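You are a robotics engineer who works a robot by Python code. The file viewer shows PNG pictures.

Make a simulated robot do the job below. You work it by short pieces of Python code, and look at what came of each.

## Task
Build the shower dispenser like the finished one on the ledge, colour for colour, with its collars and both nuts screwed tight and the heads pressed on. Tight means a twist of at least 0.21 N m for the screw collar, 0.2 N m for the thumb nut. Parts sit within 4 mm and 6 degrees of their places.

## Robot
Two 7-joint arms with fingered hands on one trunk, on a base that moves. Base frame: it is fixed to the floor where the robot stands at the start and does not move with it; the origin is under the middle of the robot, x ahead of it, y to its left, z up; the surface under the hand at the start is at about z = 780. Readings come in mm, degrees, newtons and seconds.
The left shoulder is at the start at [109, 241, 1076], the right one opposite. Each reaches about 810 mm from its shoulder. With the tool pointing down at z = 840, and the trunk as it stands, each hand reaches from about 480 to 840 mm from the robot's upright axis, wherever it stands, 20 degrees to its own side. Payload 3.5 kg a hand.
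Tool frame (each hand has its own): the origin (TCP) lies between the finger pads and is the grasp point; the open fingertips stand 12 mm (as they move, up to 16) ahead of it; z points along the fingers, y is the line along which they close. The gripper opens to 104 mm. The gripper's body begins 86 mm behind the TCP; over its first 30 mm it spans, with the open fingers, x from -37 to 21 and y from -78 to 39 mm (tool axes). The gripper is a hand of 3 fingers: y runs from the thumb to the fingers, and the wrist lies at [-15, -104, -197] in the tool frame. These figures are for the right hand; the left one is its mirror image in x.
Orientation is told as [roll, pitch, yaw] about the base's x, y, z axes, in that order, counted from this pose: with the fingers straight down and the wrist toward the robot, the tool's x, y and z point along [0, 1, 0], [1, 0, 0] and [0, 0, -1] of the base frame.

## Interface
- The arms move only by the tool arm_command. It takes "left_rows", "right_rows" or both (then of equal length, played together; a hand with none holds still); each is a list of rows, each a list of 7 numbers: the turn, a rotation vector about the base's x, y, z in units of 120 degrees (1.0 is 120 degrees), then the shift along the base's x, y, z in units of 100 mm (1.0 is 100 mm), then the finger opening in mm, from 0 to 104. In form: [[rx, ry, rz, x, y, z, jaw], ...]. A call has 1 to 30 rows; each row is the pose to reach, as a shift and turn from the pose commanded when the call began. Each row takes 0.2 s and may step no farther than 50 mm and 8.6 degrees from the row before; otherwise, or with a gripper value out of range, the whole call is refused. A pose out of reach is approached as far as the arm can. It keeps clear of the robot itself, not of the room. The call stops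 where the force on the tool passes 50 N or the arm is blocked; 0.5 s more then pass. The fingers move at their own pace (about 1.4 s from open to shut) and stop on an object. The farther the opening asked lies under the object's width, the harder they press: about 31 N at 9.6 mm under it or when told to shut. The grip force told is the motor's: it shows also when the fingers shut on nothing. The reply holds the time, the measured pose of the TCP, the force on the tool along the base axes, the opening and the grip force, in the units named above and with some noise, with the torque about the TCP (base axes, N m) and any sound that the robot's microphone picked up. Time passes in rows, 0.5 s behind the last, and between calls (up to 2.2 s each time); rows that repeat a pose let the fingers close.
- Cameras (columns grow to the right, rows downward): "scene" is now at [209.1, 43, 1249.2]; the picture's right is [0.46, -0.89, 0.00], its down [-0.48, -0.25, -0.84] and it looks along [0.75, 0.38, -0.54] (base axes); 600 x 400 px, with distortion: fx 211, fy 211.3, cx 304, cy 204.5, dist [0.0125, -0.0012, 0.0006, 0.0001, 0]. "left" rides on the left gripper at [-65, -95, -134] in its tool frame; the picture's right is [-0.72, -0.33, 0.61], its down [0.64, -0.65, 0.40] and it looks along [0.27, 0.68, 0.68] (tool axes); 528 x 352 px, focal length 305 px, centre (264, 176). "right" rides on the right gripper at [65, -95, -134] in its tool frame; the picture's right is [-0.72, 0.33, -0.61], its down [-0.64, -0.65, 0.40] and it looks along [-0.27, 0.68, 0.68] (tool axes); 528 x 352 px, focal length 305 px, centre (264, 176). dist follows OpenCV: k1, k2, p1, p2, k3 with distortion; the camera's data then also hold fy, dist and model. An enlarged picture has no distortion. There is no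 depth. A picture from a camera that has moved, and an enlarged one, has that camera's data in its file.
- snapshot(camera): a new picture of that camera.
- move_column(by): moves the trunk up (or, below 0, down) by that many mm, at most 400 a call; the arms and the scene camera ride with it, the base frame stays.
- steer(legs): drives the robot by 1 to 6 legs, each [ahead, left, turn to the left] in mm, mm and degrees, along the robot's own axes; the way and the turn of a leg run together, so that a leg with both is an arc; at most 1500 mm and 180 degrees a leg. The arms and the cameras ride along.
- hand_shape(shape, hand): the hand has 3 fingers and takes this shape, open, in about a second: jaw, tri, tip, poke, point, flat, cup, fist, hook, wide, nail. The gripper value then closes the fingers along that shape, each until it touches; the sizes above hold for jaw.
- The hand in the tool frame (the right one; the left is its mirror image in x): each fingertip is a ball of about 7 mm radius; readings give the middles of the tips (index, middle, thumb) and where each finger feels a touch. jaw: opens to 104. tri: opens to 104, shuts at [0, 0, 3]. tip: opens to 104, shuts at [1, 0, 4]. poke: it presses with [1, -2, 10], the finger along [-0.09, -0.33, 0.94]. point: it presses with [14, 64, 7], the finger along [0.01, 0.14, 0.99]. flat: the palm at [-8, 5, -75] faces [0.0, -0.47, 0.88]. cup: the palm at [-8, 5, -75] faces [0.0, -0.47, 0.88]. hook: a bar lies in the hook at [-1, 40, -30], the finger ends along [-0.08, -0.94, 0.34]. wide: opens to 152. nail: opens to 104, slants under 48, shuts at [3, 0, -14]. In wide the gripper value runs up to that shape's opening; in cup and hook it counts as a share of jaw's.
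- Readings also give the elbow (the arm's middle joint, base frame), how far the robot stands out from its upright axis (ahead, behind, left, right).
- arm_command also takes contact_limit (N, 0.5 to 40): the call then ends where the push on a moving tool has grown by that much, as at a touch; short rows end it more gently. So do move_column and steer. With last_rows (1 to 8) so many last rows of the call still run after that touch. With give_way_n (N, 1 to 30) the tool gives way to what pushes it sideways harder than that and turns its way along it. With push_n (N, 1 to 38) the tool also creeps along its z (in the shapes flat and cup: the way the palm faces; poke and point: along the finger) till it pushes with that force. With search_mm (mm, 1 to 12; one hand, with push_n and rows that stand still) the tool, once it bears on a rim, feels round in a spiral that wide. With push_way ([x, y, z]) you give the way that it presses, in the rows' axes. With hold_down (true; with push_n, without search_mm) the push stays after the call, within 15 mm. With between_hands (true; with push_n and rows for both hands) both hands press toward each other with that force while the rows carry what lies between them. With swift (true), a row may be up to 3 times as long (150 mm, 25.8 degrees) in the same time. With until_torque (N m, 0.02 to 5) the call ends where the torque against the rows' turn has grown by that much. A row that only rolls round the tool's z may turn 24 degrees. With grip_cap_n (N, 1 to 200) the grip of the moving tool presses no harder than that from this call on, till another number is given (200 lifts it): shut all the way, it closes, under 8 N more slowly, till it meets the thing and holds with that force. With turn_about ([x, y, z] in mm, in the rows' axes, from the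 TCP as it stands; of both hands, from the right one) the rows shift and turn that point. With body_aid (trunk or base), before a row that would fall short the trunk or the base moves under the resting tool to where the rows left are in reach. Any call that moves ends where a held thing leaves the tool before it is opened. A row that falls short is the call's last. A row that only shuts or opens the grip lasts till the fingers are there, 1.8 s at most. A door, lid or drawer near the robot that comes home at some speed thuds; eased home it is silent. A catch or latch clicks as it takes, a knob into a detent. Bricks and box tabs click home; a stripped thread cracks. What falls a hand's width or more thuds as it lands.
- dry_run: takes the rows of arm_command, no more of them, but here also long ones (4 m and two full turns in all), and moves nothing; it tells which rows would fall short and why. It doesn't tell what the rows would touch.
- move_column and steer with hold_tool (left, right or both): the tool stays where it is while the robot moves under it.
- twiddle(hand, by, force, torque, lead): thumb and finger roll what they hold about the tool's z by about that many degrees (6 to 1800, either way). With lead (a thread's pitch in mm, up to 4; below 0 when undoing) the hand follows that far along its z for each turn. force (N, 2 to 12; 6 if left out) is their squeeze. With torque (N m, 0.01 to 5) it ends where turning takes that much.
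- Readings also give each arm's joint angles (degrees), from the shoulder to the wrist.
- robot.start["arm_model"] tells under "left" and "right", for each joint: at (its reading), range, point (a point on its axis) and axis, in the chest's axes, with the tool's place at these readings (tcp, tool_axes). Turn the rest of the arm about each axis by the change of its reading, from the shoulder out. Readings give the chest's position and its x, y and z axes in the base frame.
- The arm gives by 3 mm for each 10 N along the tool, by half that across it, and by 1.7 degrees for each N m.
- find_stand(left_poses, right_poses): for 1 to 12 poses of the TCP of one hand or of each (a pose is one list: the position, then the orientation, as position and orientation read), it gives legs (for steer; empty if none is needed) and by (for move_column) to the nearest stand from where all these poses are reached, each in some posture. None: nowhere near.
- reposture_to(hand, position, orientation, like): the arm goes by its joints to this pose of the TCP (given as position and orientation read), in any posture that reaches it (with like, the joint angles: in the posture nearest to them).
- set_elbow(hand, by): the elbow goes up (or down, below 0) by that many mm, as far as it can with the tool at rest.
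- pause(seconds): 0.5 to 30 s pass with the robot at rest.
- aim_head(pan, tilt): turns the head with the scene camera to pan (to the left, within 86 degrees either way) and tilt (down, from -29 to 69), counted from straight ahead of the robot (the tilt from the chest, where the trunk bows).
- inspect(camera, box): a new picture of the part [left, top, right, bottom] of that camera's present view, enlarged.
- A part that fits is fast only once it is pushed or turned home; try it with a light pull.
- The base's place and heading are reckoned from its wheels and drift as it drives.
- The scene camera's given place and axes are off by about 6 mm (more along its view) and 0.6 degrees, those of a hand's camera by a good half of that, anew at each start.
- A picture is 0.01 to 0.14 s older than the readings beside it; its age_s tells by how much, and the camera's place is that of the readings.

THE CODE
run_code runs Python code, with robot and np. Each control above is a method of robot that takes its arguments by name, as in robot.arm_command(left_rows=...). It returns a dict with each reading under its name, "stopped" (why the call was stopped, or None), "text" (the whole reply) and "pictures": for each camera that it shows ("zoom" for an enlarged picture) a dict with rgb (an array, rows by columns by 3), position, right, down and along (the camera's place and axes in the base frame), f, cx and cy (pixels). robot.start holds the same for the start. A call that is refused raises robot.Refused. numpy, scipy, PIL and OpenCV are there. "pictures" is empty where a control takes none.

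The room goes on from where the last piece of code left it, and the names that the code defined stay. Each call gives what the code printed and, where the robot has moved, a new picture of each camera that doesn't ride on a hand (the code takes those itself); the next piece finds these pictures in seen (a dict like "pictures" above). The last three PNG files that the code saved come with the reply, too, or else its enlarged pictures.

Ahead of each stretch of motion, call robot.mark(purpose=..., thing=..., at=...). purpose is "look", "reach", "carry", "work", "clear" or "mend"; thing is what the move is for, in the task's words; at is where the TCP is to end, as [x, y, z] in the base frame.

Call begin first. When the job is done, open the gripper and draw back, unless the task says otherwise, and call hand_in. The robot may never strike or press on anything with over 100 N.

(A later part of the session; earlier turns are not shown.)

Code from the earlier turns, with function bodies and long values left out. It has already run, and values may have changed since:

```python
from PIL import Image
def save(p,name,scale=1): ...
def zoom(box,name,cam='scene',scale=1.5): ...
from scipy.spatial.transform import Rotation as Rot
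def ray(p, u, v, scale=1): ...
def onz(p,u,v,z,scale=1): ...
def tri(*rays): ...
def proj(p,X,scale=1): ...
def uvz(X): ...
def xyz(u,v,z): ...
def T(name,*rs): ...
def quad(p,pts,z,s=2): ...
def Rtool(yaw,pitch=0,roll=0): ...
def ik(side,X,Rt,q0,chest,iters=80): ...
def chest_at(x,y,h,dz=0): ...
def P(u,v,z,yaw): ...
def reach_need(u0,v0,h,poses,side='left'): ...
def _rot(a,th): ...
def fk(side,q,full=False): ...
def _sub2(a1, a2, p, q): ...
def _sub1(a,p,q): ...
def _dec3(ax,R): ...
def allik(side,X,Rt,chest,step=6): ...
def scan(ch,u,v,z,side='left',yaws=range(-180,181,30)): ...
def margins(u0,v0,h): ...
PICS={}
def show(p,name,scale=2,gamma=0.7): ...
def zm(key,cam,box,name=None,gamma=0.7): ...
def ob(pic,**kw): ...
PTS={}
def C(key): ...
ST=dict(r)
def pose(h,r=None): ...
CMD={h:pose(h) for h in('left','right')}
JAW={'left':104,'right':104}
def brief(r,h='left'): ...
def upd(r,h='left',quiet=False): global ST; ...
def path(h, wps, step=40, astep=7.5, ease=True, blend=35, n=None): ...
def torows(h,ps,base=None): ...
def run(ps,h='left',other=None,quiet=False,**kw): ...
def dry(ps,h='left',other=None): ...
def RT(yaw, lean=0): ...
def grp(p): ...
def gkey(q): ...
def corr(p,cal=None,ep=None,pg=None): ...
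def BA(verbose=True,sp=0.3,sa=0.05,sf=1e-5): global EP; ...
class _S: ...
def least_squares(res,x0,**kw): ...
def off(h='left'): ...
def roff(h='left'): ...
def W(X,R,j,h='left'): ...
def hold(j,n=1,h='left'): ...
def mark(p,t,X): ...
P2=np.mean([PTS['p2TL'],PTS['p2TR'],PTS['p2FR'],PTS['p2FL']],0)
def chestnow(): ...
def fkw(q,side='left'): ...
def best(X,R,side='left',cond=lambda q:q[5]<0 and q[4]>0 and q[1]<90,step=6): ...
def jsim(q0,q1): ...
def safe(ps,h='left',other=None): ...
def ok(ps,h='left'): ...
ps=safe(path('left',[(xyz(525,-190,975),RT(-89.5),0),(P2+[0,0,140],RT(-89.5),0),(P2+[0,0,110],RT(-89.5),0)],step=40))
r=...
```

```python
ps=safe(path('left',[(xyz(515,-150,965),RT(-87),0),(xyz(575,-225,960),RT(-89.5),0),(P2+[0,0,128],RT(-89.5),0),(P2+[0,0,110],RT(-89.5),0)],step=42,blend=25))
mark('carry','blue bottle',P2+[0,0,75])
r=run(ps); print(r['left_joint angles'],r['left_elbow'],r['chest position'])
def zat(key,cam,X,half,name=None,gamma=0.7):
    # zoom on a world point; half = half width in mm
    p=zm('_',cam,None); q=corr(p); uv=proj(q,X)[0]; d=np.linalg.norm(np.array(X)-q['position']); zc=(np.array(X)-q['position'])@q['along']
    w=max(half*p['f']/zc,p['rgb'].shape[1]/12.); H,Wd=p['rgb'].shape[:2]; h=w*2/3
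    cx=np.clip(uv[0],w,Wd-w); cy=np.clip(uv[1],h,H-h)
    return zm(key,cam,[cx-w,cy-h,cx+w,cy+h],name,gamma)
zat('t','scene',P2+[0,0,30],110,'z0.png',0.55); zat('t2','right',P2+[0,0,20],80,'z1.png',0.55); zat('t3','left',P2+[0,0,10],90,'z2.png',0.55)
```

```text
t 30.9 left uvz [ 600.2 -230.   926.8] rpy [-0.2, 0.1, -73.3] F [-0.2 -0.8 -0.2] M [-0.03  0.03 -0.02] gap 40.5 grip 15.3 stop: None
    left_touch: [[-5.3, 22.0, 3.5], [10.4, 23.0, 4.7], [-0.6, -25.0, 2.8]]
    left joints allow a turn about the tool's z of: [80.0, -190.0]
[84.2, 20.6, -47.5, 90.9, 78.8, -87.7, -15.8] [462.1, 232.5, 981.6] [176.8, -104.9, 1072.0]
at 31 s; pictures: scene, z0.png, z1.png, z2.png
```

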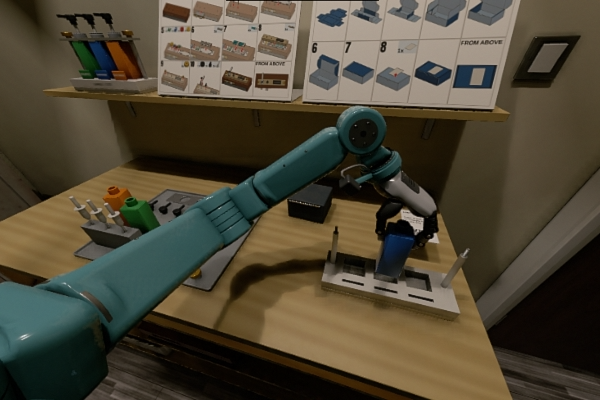

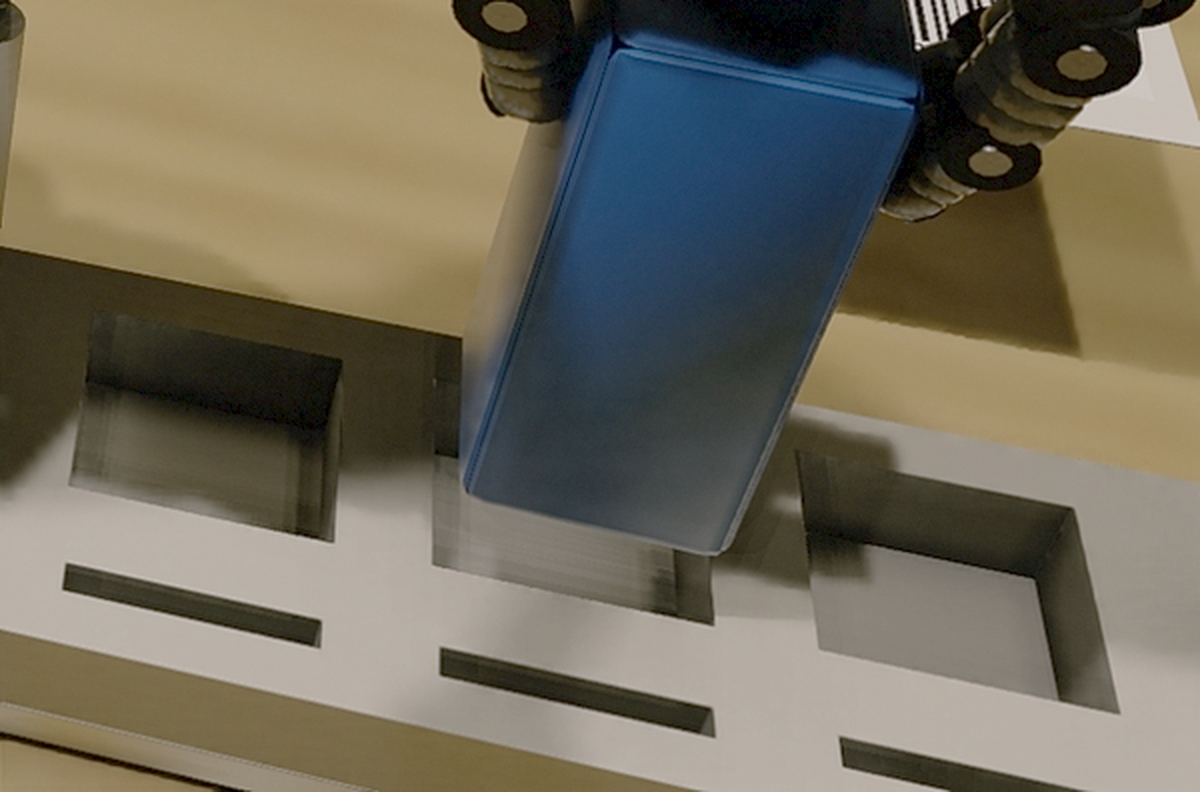

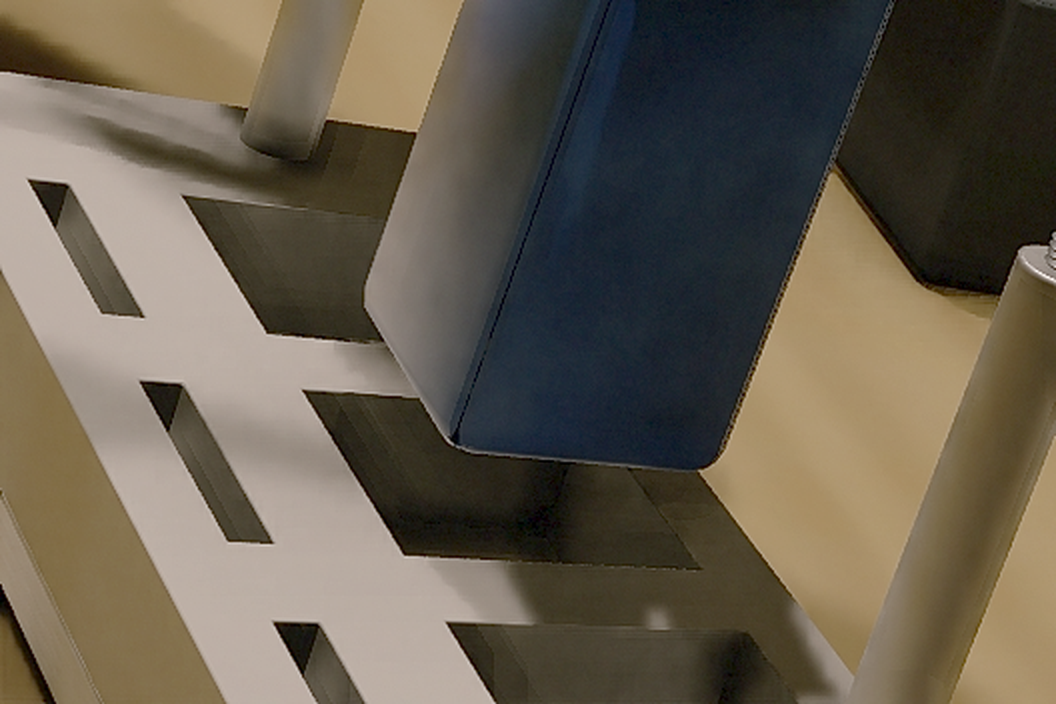

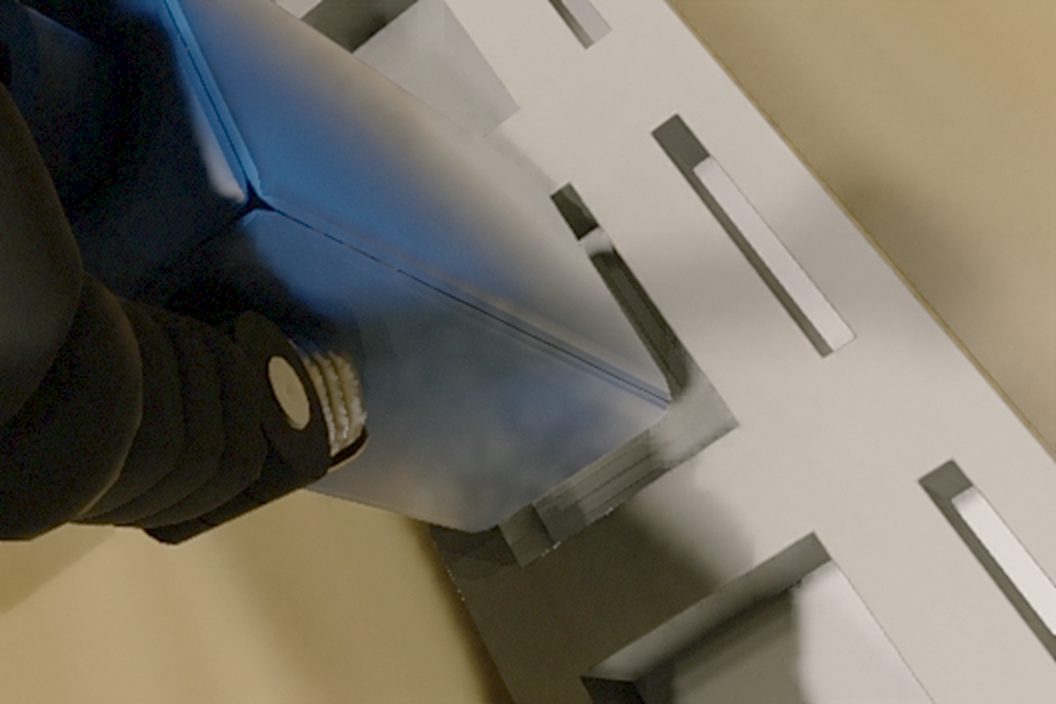

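```python
from PIL import ImageDraw
PICS['l6']=PICS['t3'];PICS['s5']=PICS['t'];PICS['r5']=PICS['t2']
ob('l6',p2FL=(738,424),p2FR=(571,183),s2FL=(856,336),s2TL=(824,357),s2FR=(678,114),s2TR=(651,133),s1FR=(951,459),s1TR=(918,481),p1FR=(814,532),p3FL=(520,107),s3FL=(609,30),s3TL=(587,47),p1TR=(581,676))
ob('s5',p1FL=(70,485),p1FR=(334,542),p2FL=(433,565),p2FR=(714,624),p3TL=(795,450),p3TR=(1074,506),p3FR=(1120,713),p3FL=(820,649),s1TL=(66,563),s1FL=(62,589),s1FR=(320,647),s2TL=(440,646),s2FL=(440,674),s2FR=(715,737),s3TL=(838,736))
ob('r5',s1FL=(26,179),s1TL=(67,182),s1TR=(145,318),s1FR=(103,314),s2FL=(138,380),s2TL=(182,383),s2TR=(274,544),s2FR=(229,541),s3FL=(272,622),s3TL=(319,624),p1FL=(182,195),p1FR=(267,333),p2FL=(302,390),p2FR=(404,554),p2TR=(702,570),p3FL=(445,622))
BA()
def box(c,R,a,b,h0,h1):
    P=lambda x,y,z:c+R@np.array([x,y,z]); L=[]
    cs=[(-a,-b),(a,-b),(a,b),(-a,b)]
    for i in range(4):
        p,q=cs[i],cs[(i+1)%4]; L+=[[P(*p,h0),P(*q,h0)],[P(*p,h1),P(*q,h1)],[P(*p,h0),P(*p,h1)]]
    return L
def circ(c,r,R=np.eye(3)): return [[c+R@np.array([r*np.cos(t),r*np.sin(t),0]) for t in np.linspace(0,2*np.pi,49)]]
def overlay(key,lines,name,gamma=0.55,col='red',lines2=None):
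    q=C(key); im=np.clip((np.asarray(q['rgb'])/255.)**gamma*255,0,255).astype(np.uint8); im=Image.fromarray(im); im=im.resize((im.width*2,im.height*2),Image.LANCZOS); d=ImageDraw.Draw(im)
    for L,c in ((lines,col),(lines2 or [],'cyan')):
        for l in L: d.line([tuple(a) for a in proj(q,l,2)],fill=c,width=1)
    im.save(name)
def ctr(n): return np.mean([PTS[n+k] for k in('TL','TR','FR','FL')],0)
for n in('p1','p2','p3','s1','s2','s3'): print(n,uvz(ctr(n)))
print(uvz(PTS['tipL']),uvz(PTS['tipR']))
X,R=pose('left')
L=box(X+R@np.array([0.3,-0.75,0]),R,20.2,23.2,-21.5,95)
L2=[[PTS['p2'+k] for k in('TL','TR','FR','FL','TL')]]
for i,k in enumerate(('s5','r5','l6')): overlay(k,L,f'z{i}.png',lines2=L2)
```

```text
cost 139.47866367550108 767 fs [-0. -0. -0.] [0. 0. 0.]
scene [ 2.44 -3.57  7.8  -0.08 -0.66  0.34] sd [0.56 0.57 0.47 0.06 0.05 0.04]
left [-4.34  0.57 -6.01  0.12  0.16 -0.04] sd [0.64 0.57 0.46 0.07 0.08 0.06]
right [-0.3   0.62 -6.65  0.57 -0.27  0.  ] sd [0.71 0.56 0.55 0.06 0.06 0.05]
EP [ 0.08 -1.28  0.41  0.02  0.03  0.07] sd pt [0.38 0.35 0.46] [0.59 0.66 0.6 ]
right [ 438.   75. 1274.] [-0.23 -0.03  0.03 -0.01 -0.03  0.04]
scene [ 209.   43. 1249.] [ 0.02 -0.05 -0.04 -0.02 -0.    0.03]
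scene [ 184.    0. 1200.] [-0.02  0.09 -0.03 -0.01  0.01 -0.04]
scene [ 287.  -56. 1243.] [-0.   -0.02  0.05  0.02 -0.01 -0.  ]
right [ 520.  -19. 1272.] [ 0.16  0.04 -0.12 -0.01  0.01 -0.03]
left [ 339.  272. 1270.] [ 0.27  0.17  0.   -0.03  0.07  0.03]
left [ 266.  372. 1270.] [ 0.   -0.25 -0.05  0.06 -0.   -0.07]
left [ 577.  310. 1140.] [-0.39  0.15  0.12 -0.02 -0.06  0.04]
right [ 567. -524. 1050.] [ 0.48  0.33  0.11 -0.02  0.1  -0.05]
left [ 551.   19. 1060.] [ 0.04 -0.07 -0.15 -0.    0.   -0.02]
scene [ 292.  -56. 1233.] [ 0.01 -0.04  0.04  0.01 -0.    0.01]
right [ 569. -524. 1049.] [-0.38 -0.33 -0.1   0.05 -0.07  0.04]
Ra rms 0.24 max p2FL 0.51 | Ze rms 0.29 max bTR 0.69 | Zi rms 0.42 max tipR 0.87 | s1 rms 0.21 max s1TR 0.40 | r1 rms 0.24 max s1TR 0.52 | l3 rms 0.23 max bTL 0.34 | La rms 0.59 max plFR 1.08 | Zc rms 0.13 max n2 0.22 | Zb rms 0.19 max hL 0.32 | Zj rms 0.50 max plFL 0.96 | Zh rms 0.39 max rackFR 0.89 | Lc rms 0.25 max rackFR 0.47 | s2 rms 0.43 max head3 0.87 | l2 rms 0.67 max plBR 1.57 | l5 rms 0.30 max plFR 0.69 | r3 rms 0.47 max p2FR 1.11 | r4 rms 0.73 max f3 1.55 | Za rms 0.20 max orangeN 0.27 | Lb rms 0.07 max orangeN 0.07 | s4 rms 0.38 max f3 0.58 | l6 rms 0.20 max s3FL 0.37 | s5 rms 0.16 max p3TL 0.28 | r5 rms 0.15 max s3TL 0.27 | 
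p1 [ 599.84 -159.44  817.12]
p2 [ 600.64 -227.31  817.07]
p3 [ 601.42 -295.18  817.1 ]
s1 [ 557.92 -159.99  817.11]
s2 [ 558.7  -227.76  817.09]
s3 [ 559.51 -295.59  817.09]
[ 599.41 -108.56  932.77] [ 601.83 -345.79  932.86]
at 31 s; pictures: z0.png, z1.png, z2.png
```

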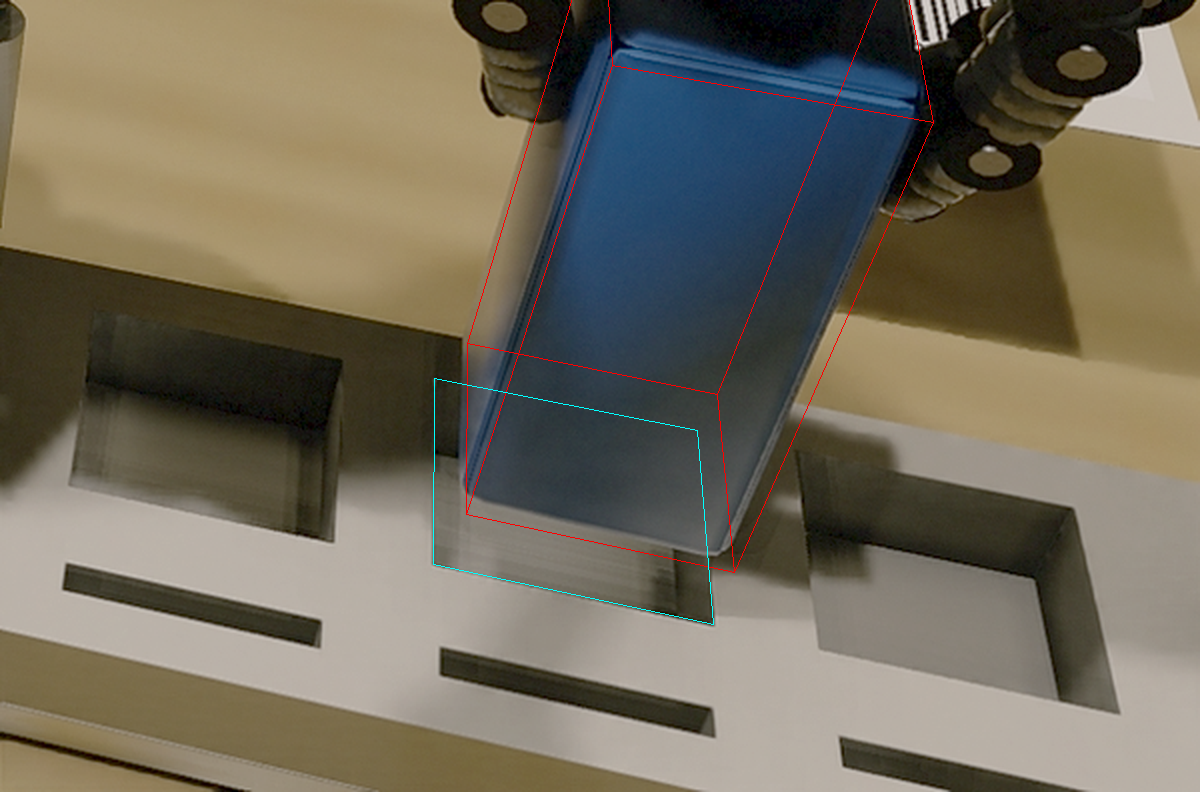

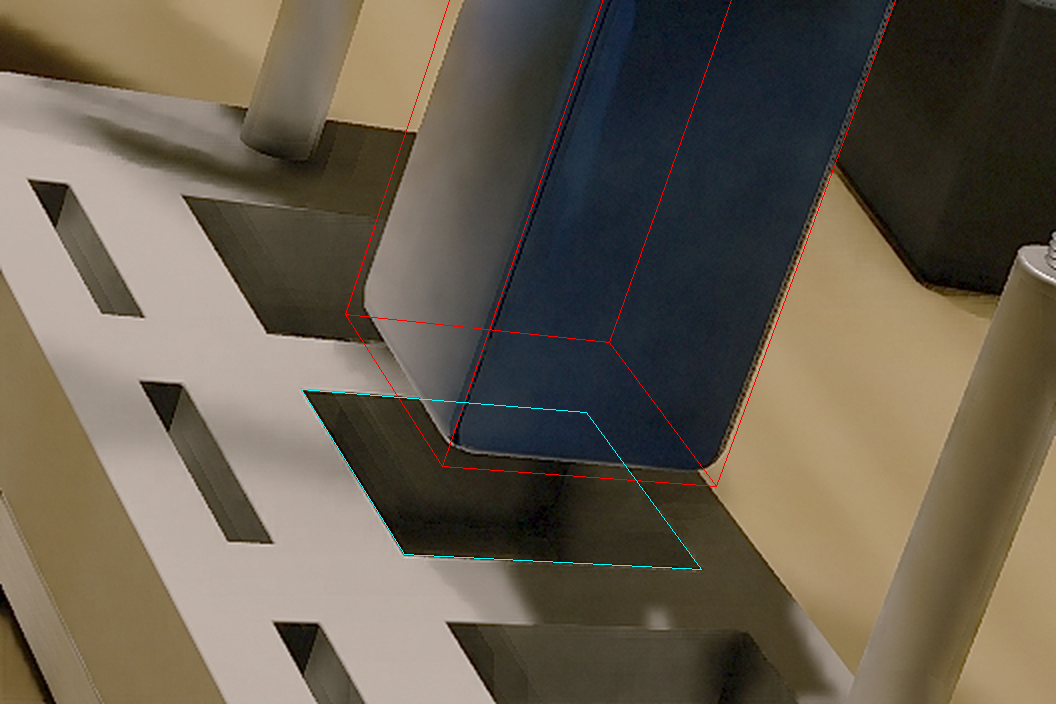

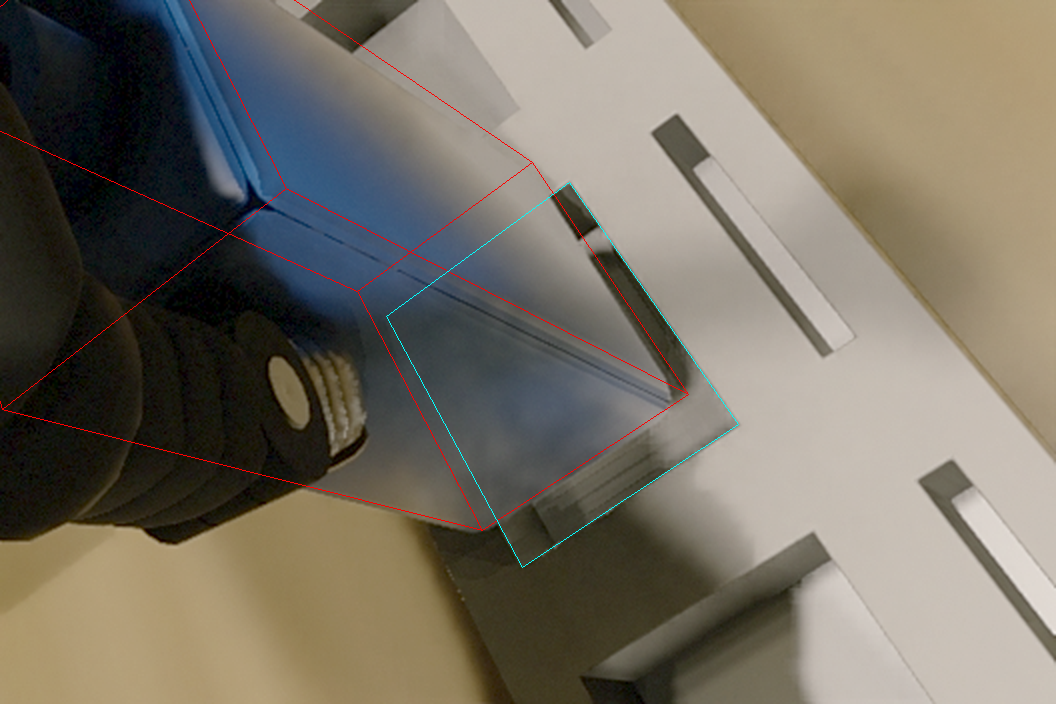

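```python
FL=T('FL',ray(C('s5'),467,493,2),ray(C('r5'),363,304,2),ray(C('l6'),671,405,2))
FR=T('FR',ray(C('s5'),724,553,2),ray(C('r5'),453,444,2))
BR=onz(C('r5'),714,467,FR[2],2);BL=onz(C('l6'),483,531,FL[2],2);print(uvz(BR),uvz(BL))
foot=(FL+FR+BR+BL)/4; print('foot',uvz(foot),'model',uvz(X+R@np.array([0.3,-0.75,95])))
d=ctr('p2')-foot; d[2]=0; print('shift',uvz(d))
X0,R0_=CMD['left']
r=run([(X0+d*0.7+[0,0,-4],R0_,0),(X0+d+[0,0,-9],R0_,0)]+[(X0+d+[0,0,-9-5*k],R0_,0) for k in range(1,8)],contact_limit=5)
zat('t','scene',P2+[0,0,30],110,'z0.png',0.55)
```

```text
FL [616.7  -33.79 834.  ] [ 582.43 -205.52  834.  ] [0.4, 0.5, 0.1]
FR [628.56 -76.82 834.36] [ 581.73 -250.15  834.36] [0.2, 0.2]
[ 619.59 -251.16  834.36] [ 619.3  -205.01  834.  ]
foot [ 600.76 -227.96  834.18] model [ 600.13 -229.08  831.8 ]
shift [-0.12  0.65  0.  ]
t 33.4 left uvz [ 599.9 -226.7  888.1] rpy [-0.2, 0.0, -73.3] F [-0.2 -0.8  1. ] M [-0.01  0.    0.  ] gap 40.8 grip 14.5 stop: stopped in row 9 (left hand): the force on the tool changed by as much as was asked; the commanded pose now lies on the row's line, as far along as the tool got
    left_touch: [[-6.3, 22.4, 4.2], [10.0, 23.1, 3.8], [-1.1, -25.3, 2.6]]
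    left joints allow a turn about the tool's z of: [80.0, -200.0]
    stopped in row 9 (left hand): the force on the tool changed by as much as was asked; the commanded pose now lies on the row's line, as far along as the tool got
at 33 s; pictures: scene, z0.png
```

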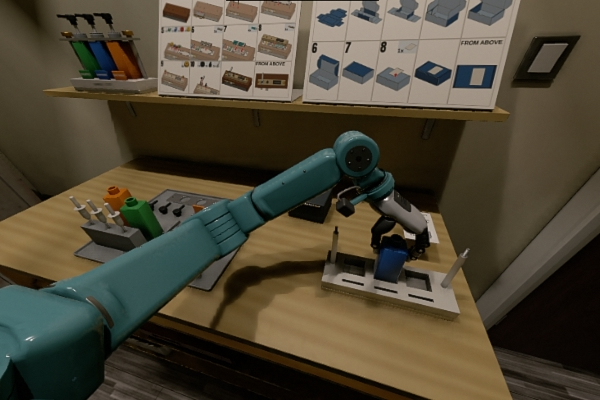

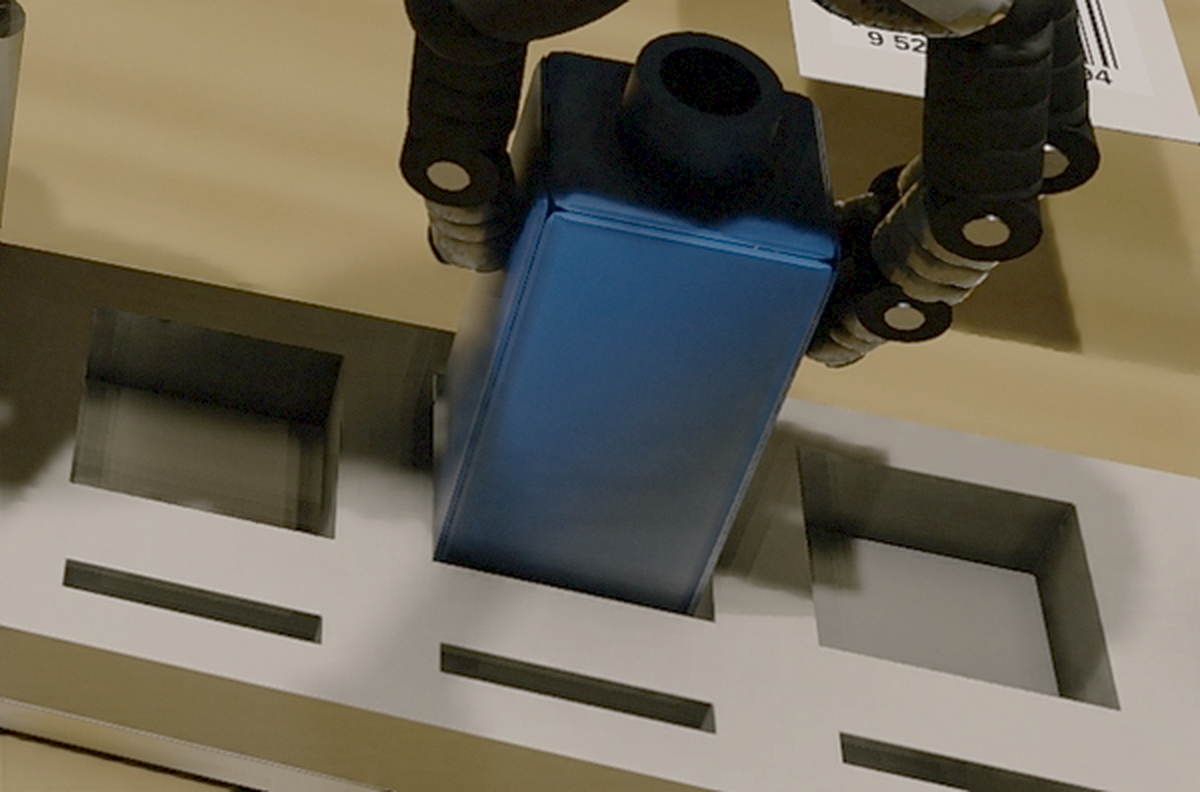

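```python
X,R=pose('left')
mark('clear','blue bottle',X+[0,0,90])
X0,R0_=CMD['left']
r=run([(X0,R0_,62),(X0,R0_,62)]+[(X0+[0,0,z],R0_,66) for z in (8,30,60,85,95)])
r=upd(robot.hand_shape(shape='tip',hand='left')); JAW['left']=104; print(r['left_fingertips'])
for n,a,b in [('oL',(447,317),(175,295)),('oR',(570,333),(241,209)),('gL',(622,348),(275,163)),('gR',(750,368),(342,76))]:
    T(n,ray(C('s2'),*a,2),ray(C('La'),*b,2))
T('bL',ray(C('s2'),806,381,2),ray(C('Lc'),586,590,2));T('bR',ray(C('s2'),939,401,2),ray(C('Lc'),719,412,2))
for v in (195,262,328):
  for z in (835,930):
    b=best(xyz(690,v,z),RT(90,12)); print(v,z,b[0].round(),b[1].min().round(),b[2].round())
for v in (-160,-296):
    b=best(xyz(559,v,838),RT(-90,-12)); print(v,b[0].round(),b[1].min().round(),b[2].round())
ps=path('left',[(xyz(620,-60,1010),RT(-30,3),80),(xyz(686,215,960),RT(75,10),62),(xyz(688,262,915),RT(90,12),58)],step=46,astep=8.2); dry(ps)
```

```text
t 36.0 left uvz [ 599.1 -225.8  984.4] rpy [-0.2, 0.1, -73.3] F [-0.2 -0.6 -0.2] M [-0.01 -0.01  0.02] gap 66.4 grip 0.0 stop: None
    left joints allow a turn about the tool's z of: [70.0, -180.0]
t 36.9 left uvz [ 599.1 -225.6  984.2] rpy [-0.2, 0.1, -73.3] F [ 0.2  0.1 -0.8] M [ 0.02 -0.05  0.  ] gap 98.8 grip 0.1 stop: None
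[[-0.4, 57.5, 2.4], [9.6, -3.1, -46.2], [-0.1, -59.0, 1.9]]
oL [559.58 529.08 833.76] [685.59 350.76 833.76] [0.9, 0.9]
oR [574.22 488.69 832.39] [688.3  307.89 832.39] [0.4, 0.4]
gL [578.14 466.7  834.21] [685.89 285.68 834.21] [0.9, 0.9]
gR [592.86 426.14 832.  ] [688.63 242.62 832.  ] [0.0, 0.0]
bL [597.24 405.23 833.15] [686.97 221.32 833.15] [0.4, 0.4]
bR [611.37 363.13 832.73] [688.72 176.94 832.73] [0.2, 0.2]
195 835 [ 122.   46. -127.   74.   85. -101.  122.] 14.0 [ 401.  346. 1115.]
195 930 [ 137.   43. -136.   73.   93. -105.  117.] 10.0 [ 390.  334. 1175.]
262 835 [ 121.   54. -126.   71.   79.  -99.  114.] 16.0 [ 374.  372. 1106.]
262 930 [ 139.   50. -137.   70.   87. -104.  108.] 10.0 [ 366.  361. 1165.]
328 835 [ 119.   59. -122.   65.   73.  -97.  105.] 18.0 [ 353.  388. 1094.]
328 930 [ 138.   56. -136.   64.   80. -102.   99.] 11.0 [ 348.  379. 1151.]
-160 [ 81.  45. -68. 119.  71. -64.  -9.] 25.0 [397. 339. 982.]
-296 [ 91.  21. -80. 101.  66. -61.   0.] 43.0 [ 470.  227. 1003.]
24 rows: every row is in reach
left fingertips at the last pose, as now bent (base frame): [[570.0, 501.0, 913.0], [588.0, 442.0, 962.0], [603.0, 388.0, 913.0]]
at 37 s; pictures: scene
```

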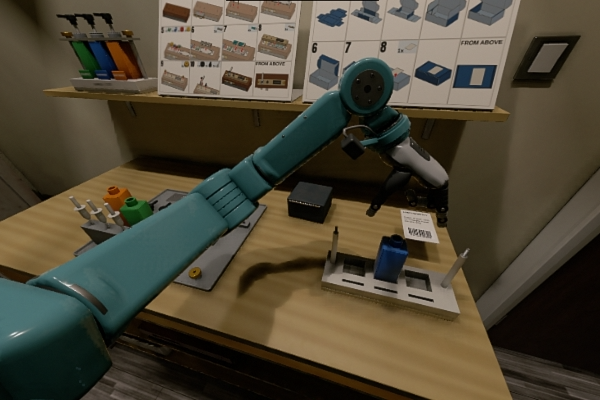

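```python
ps=safe(path('left',[(xyz(615,-70,1005),RT(-30,3),80),(xyz(690,170,950),RT(72,10),62),(xyz(698,199,890),RT(91,12),56)],step=46,astep=8.2))
mark('reach','blue label',xyz(688,199,828))
r=run(ps); print(r['left_joint angles'],r['left_elbow'],r['left_fingertips'])
r2=robot.snapshot(camera='left'); print([k for k in r2.keys()])
zat('l7','left',xyz(688,225,815),85,'z0.png'); zat('s6','scene',xyz(688,240,840),100,'z1.png'); zat('r6','right',xyz(688,200,850),75,'z2.png')
```

```text
t 42.3 left uvz [697.1 200.  889.9] rpy [12.2, -0.2, 107.5] F [0.3 0.2 0.5] M [0.   0.01 0.  ] gap 56.4 grip 0.1 stop: None
    left joints allow a turn about the tool's z of: [180.0, -30.0]
[122.7, 47.4, -117.0, 69.9, 80.2, -111.0, 117.1] [398.0, 346.9, 1119.0] [[-0.3, 35.2, 4.0], [9.4, -3.9, -47.3], [0.5, -36.4, 3.3]]
['stopped', 'text', 'taken', 'pictures']
at 42 s; pictures: scene, z0.png, z1.png, z2.png
```

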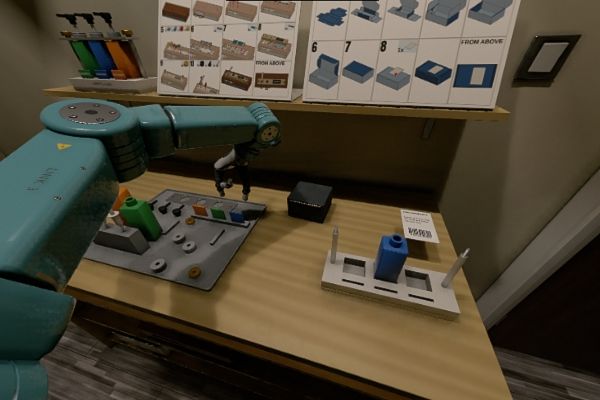

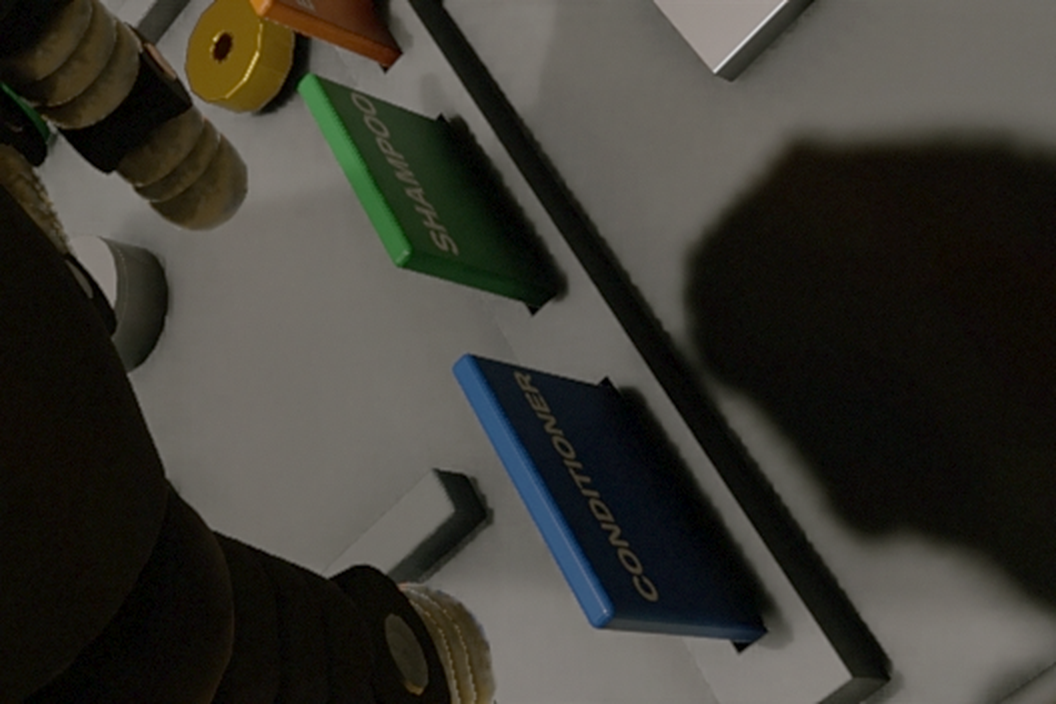

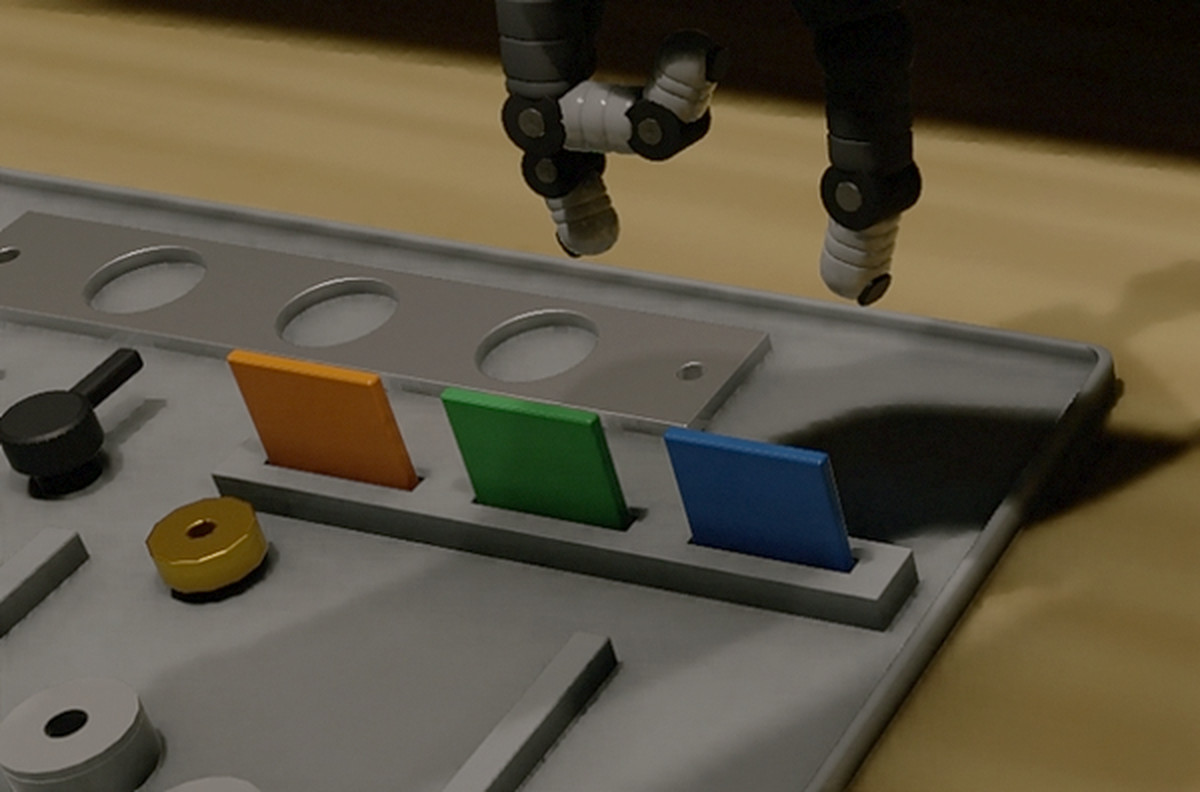

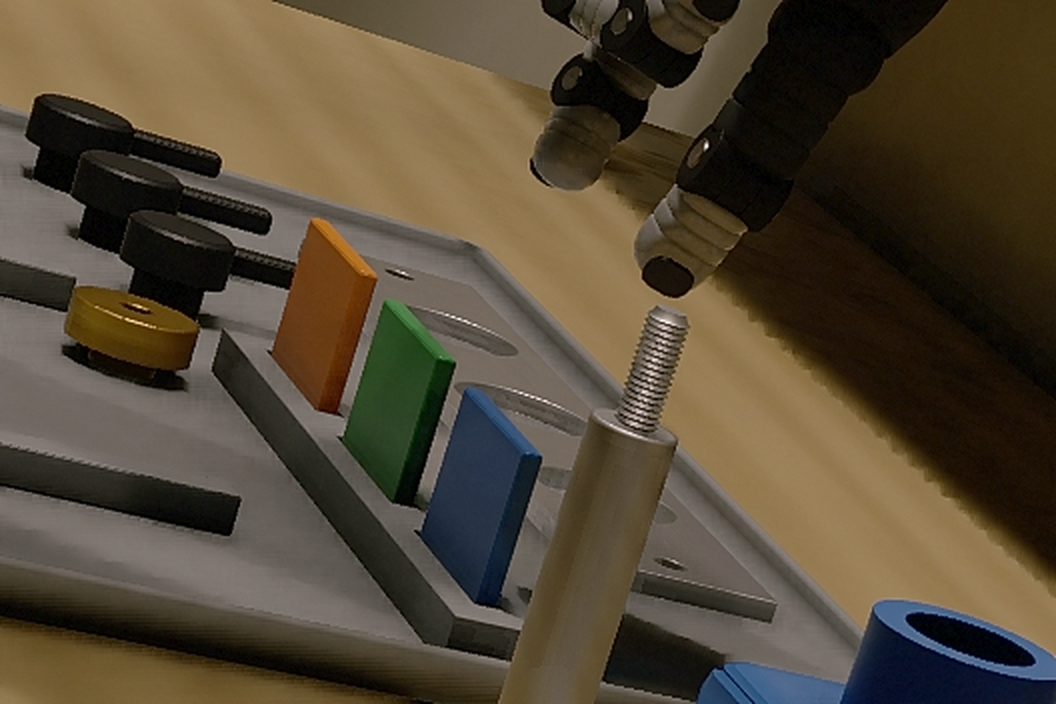

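```python
ob('l7',n1=(222,45),plFR=(716,70),lbL=(463,362),lbR=(601,617),lgL=(306,80),lgR=(402,260))
ob('s6',n1=(201,527),hR=(691,371),plFR=(694,427),plBR=(768,333),rackFR=(881,602),h3=(537,346),h2=(337,313),h1=(145,280),lbL=(670,431),lbR=(827,456),lgL=(446,392),lgR=(597,415),loL=(232,354),loR=(380,377),c1=(66,723))
ob('r6',n1=(137,308),hR=(668,564),plBR=(776,603),rackFR=(449,617),tipL=(670,314),hL=(398,273),lbL=(471,392),lbR=(534,456),lgL=(391,302),lgR=(448,362),loL=(319,221),loR=(369,276),head3=(178,232),head2=(128,171),head1=(83,114))
X,R=pose('left'); tips=X+np.array(ST['left_fingertips'])@R.T
print(proj(C('s6'),tips,2),proj(C('r6'),tips,2))
BA()
for n in('lbL','lbR','lgL','lgR','loL','loR','rackFR','plFR','plBR','plFL','plBL','head3','head2','n1'): print(n,uvz(PTS[n]))
print(proj(C('s6'),tips,2),proj(C('r6'),tips,2),proj(C('l7'),tips,2))
print(T('rack floor',ray(C('s6'),884,630,2),ray(C('r6'),443,645,2)))
```

```text
[[587.63 231.66]
 [687.24  63.74]
 [851.77 271.3 ]] [[566.17 165.11]
 [700.43  -8.1 ]
 [670.97 257.69]]
cost 194.05730041011998 851 fs [-0. -0.  0.] [0. 0. 0.]
scene [ 2.36 -3.61  8.01 -0.07 -0.67  0.33] sd [0.53 0.55 0.46 0.05 0.05 0.04]
left [-4.31  0.71 -5.94  0.13  0.15 -0.06] sd [0.54 0.49 0.43 0.07 0.07 0.06]
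right [-0.7   0.25 -6.85  0.57 -0.22 -0.02] sd [0.67 0.53 0.53 0.05 0.06 0.05]
EP [-0.27 -1.47  0.68  0.02  0.06  0.07] sd pt [0.34 0.31 0.44] [0.44 0.5  0.49]
right [ 438.   75. 1274.] [-0.25  0.01  0.08 -0.01 -0.05  0.04]
scene [ 209.   43. 1249.] [ 0.02 -0.06 -0.07 -0.02 -0.    0.03]
scene [ 184.    0. 1200.] [-0.04  0.07 -0.08 -0.    0.01 -0.04]
scene [ 287.  -56. 1243.] [ 0.11 -0.05  0.01  0.01 -0.01 -0.01]
right [ 520.  -19. 1272.] [ 0.13  0.07 -0.08 -0.01  0.01 -0.03]
left [ 339.  272. 1270.] [ 0.28  0.14  0.03 -0.03  0.07  0.02]
left [ 266.  372. 1270.] [-0.01 -0.25 -0.05  0.06 -0.   -0.06]
left [ 577.  310. 1140.] [-0.38  0.15  0.09 -0.02 -0.06  0.04]
right [ 567. -524. 1050.] [ 0.89  0.35  0.29 -0.01  0.06 -0.05]
left [ 551.   19. 1060.] [-0.01 -0.04 -0.19 -0.01 -0.   -0.01]
scene [ 292.  -56. 1233.] [ 0.04 -0.03  0.04  0.01  0.01  0.01]
right [ 569. -524. 1049.] [-0.62 -0.44 -0.39  0.05 -0.02  0.04]
left [ 730.  324. 1007.] [ 0.05 -0.    0.05  0.    0.    0.01]
scene [ 293.  -56. 1232.] [-0.12  0.06  0.12  0.01 -0.01  0.01]
Ra rms 0.24 max p2FL 0.51 | Ze rms 0.29 max bTR 0.64 | Zi rms 0.42 max tipR 0.91 | s1 rms 0.21 max s1TR 0.43 | r1 rms 0.25 max s1TR 0.51 | l3 rms 0.25 max bTL 0.35 | La rms 0.64 max plFR 1.29 | Zc rms 0.11 max n2 0.15 | Zb rms 0.20 max n1 0.30 | Zj rms 0.56 max plFL 1.08 | Zh rms 0.56 max rackFR 1.33 | Lc rms 0.21 max rackFR 0.30 | s2 rms 0.46 max head3 1.02 | l2 rms 0.69 max plBR 1.67 | l5 rms 0.35 max plFR 0.89 | r3 rms 0.46 max p2FR 1.12 | r4 rms 0.77 max f3 1.68 | Za rms 0.22 max orangeN 0.29 | Lb rms 0.07 max orangeN 0.07 | s4 rms 0.42 max f3 0.63 | l6 rms 0.21 max s3FL 0.40 | s5 rms 0.16 max p3TL 0.28 | r5 rms 0.15 max s1TL 0.28 | l7 rms 0.28 max plFR 0.49 | s6 rms 0.56 max plFR 1.47 | r6 rms 0.48 max rackFR 0.96 | 
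lbL [686.83 220.38 833.34]
lbR [687.69 176.65 834.06]
lgL [686.21 285.72 833.49]
lgR [686.88 241.14 834.21]
loL [686.03 351.45 833.39]
loR [686.5  306.   833.82]
rackFR [677.48 164.16 797.86]
plFR [733.69 254.06 791.72]
plBR [778.8  255.18 791.8 ]
plFL [730.7  516.06 791.84]
plBL [775.58 516.7  791.83]
head3 [674.42 413.56 807.56]
head2 [673.83 468.2  807.6 ]
n1 [652.57 346.49 801.29]
[[588.93 232.3 ]
 [688.63  64.32]
 [853.16 271.98]] [[562.41 165.38]
 [697.04  -7.66]
 [667.54 258.24]] [[204.25 173.72]
 [-62.13 320.83]
 [420.43 655.45]]
rack floor [603.06 345.39 790.97] [675.76 162.25 790.97] [1.1, 1.1]
[603.06 345.39 790.97]
at 42 s; pictures: none, as the robot has not moved
```

```python
def label_grasp(n):
    a,b=PTS['l'+n+'L'],PTS['l'+n+'R']; c=(a+b)/2; d=uvz(a-b); yaw=np.degrees(np.arctan2(d[1],d[0]))
    R=Rot.from_euler('z',yaw-90,degrees=True).as_matrix()@RT(90,12)
    return np.array([c[0],c[1],825.0])-R@np.array([0,-0.6,3.6]),R
G,RG=label_grasp('b'); print(uvz(G))
ps=safe(path('left',[(G+[0,0,28],RG,51),(G,RG,51)],step=18,blend=15))
r=run(ps); print(r['left_fingertips'],uvz(pose('left')[0]-G))
zat('t3','left',G,55,'z0.png'); zat('t','scene',G,60,'z1.png'); zat('t2','right',G,50,'z2.png')
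```

```text
[688.   199.13 828.52]
t 43.9 left uvz [688.8 199.1 829.1] rpy [12.3, 0.1, 107.4] F [ 0.2 -1.2  1.6] M [ 0.12 -0.   -0.01] gap 51.3 grip 0.1 stop: None
    left_touch: [[-0.4, 42.9, -5.2], -, -]
    left joints allow a turn about the tool's z of: [180.0, -40.0]
[[0.0, 31.6, 4.2], [9.4, -3.9, -47.3], [0.5, -34.1, 2.8]] [ 0.76 -0.04  0.58]
at 44 s; pictures: scene, z0.png, z1.png, z2.png
```

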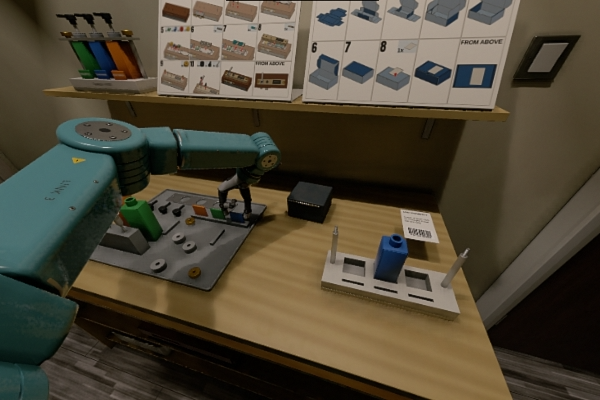

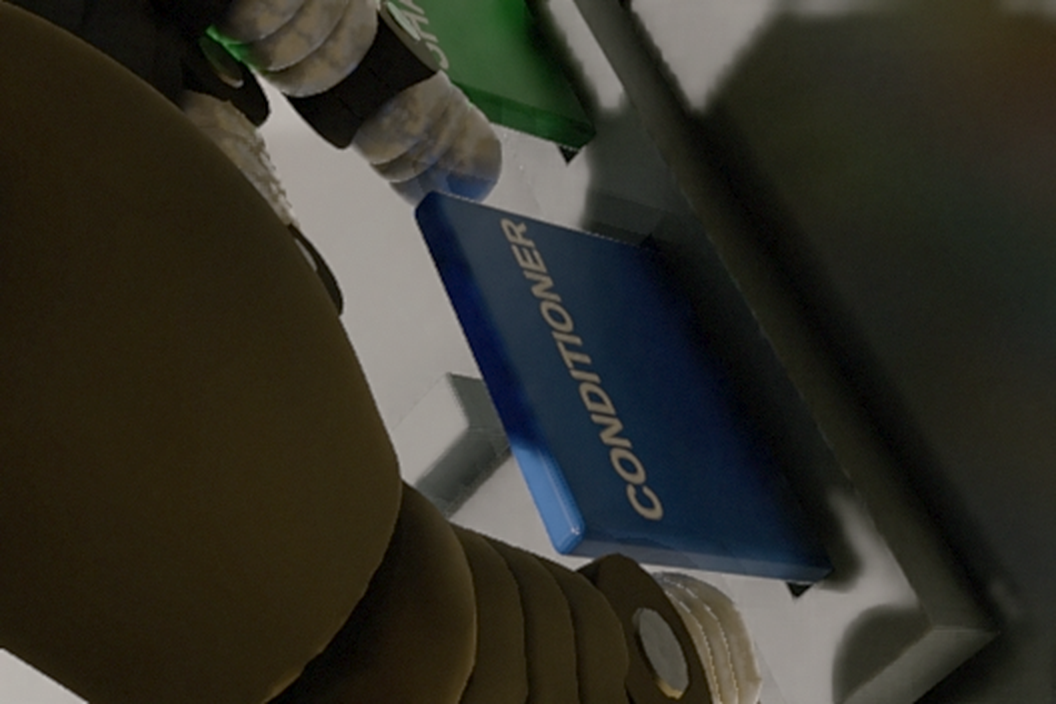

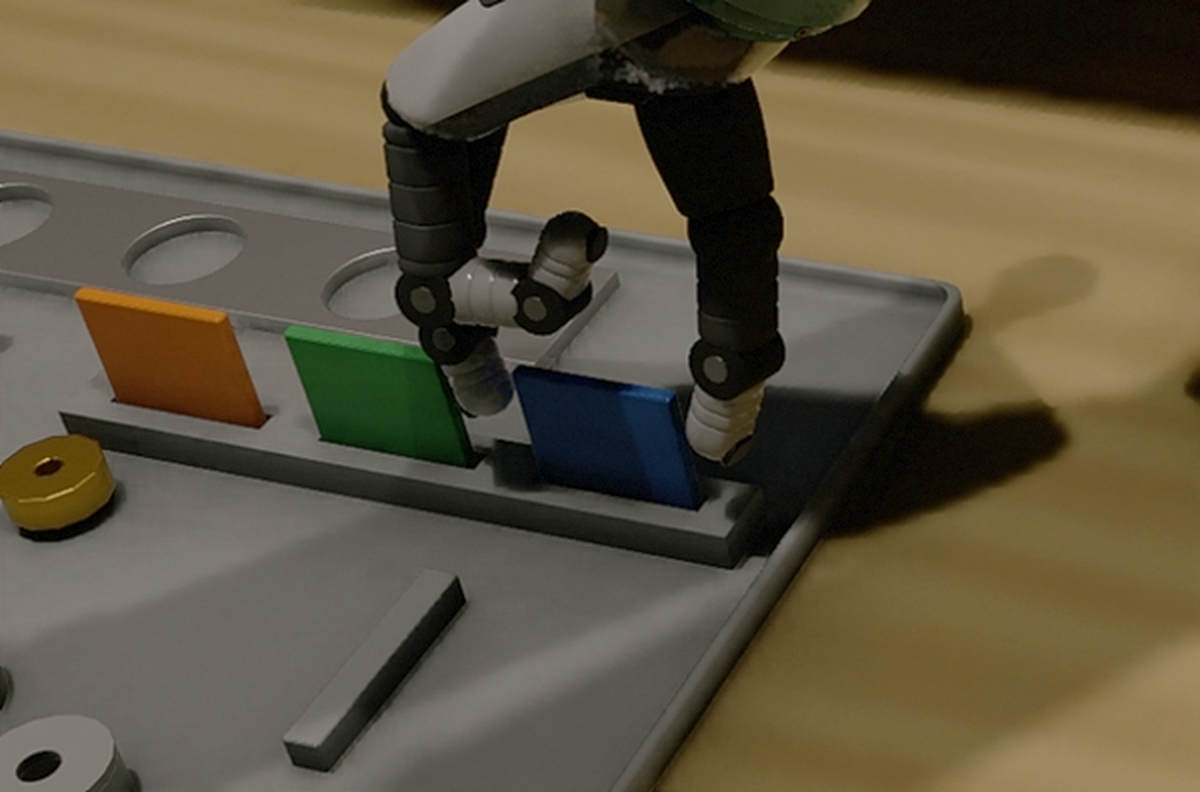

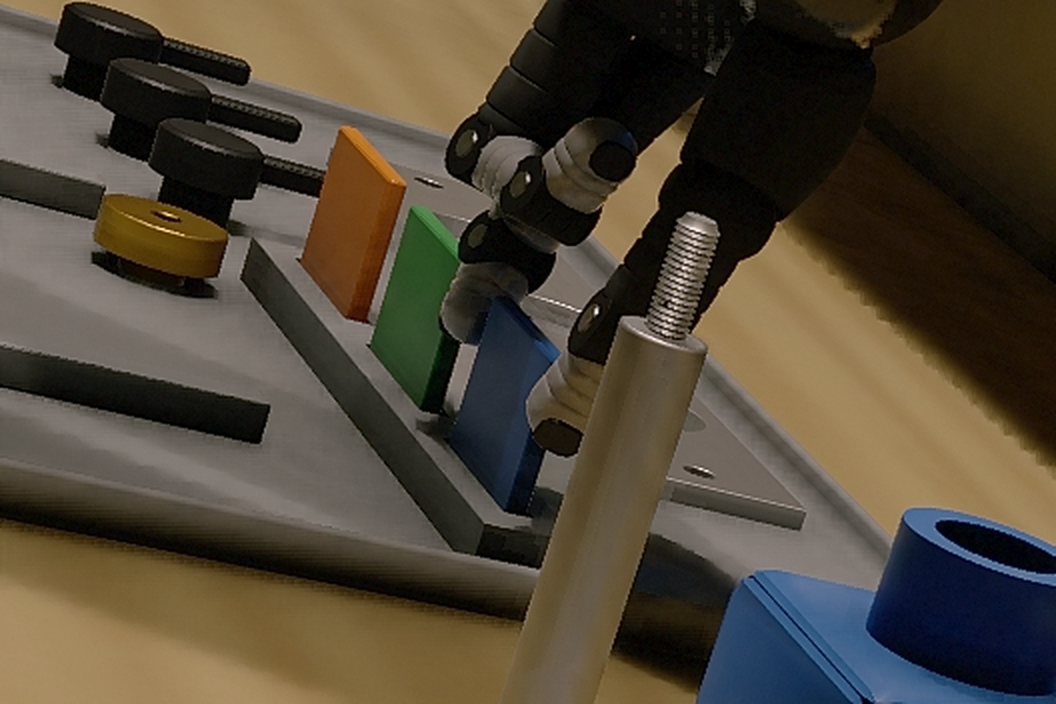

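```python
r=run(hold(0),grip_cap_n=10); print(r['left_fingertips'])
mark('carry','blue label',ctr('s2')+[0,0,20])
X0,R0_=CMD['left']
r=run([(X0+[0,0,z],R0_,0) for z in (4,12,25,45,60)]); print(r['left_fingertips'])
G2=pose('left')[0]
zat('t3','left',G2+[0,0,-15],55,'z0.png'); zat('t','scene',G2+[0,0,-15],60,'z1.png'); zat('t2','right',G2+[0,0,-15],50,'z2.png')
```

```text
t 45.2 left uvz [687.4 199.6 827.7] rpy [12.3, 0.2, 107.4] F [-0.4  0.1 -0.4] M [-0.01  0.02  0.01] gap 39.6 grip 9.9 stop: None
    left_mean force: [0.14, -0.03, 0.32]
    left_touch: [[0.7, 22.2, 3.9], -, [0.0, -22.7, 2.7]]
    right_mean force: [-0.2, -0.04, 0.15]
    left joints allow a turn about the tool's z of: [180.0, -40.0]
[[-0.6, 25.7, 4.9], [8.6, -2.7, -53.3], [0.2, -28.1, 2.7]]
t 46.7 left uvz [688.5 200.5 887.8] rpy [12.2, 0.2, 107.4] F [-0.8  0.5 -0.3] M [-0.02  0.05  0.03] gap 39.4 grip 9.9 stop: None
    left_touch: [[0.5, 21.1, 4.9], -, [0.5, -23.2, 3.4]]
    left joints allow a turn about the tool's z of: [180.0, -40.0]
[[-0.6, 25.7, 4.9], [9.6, -3.0, -58.5], [0.2, -28.1, 2.7]]
at 47 s; pictures: scene, z0.png, z1.png, z2.png
```

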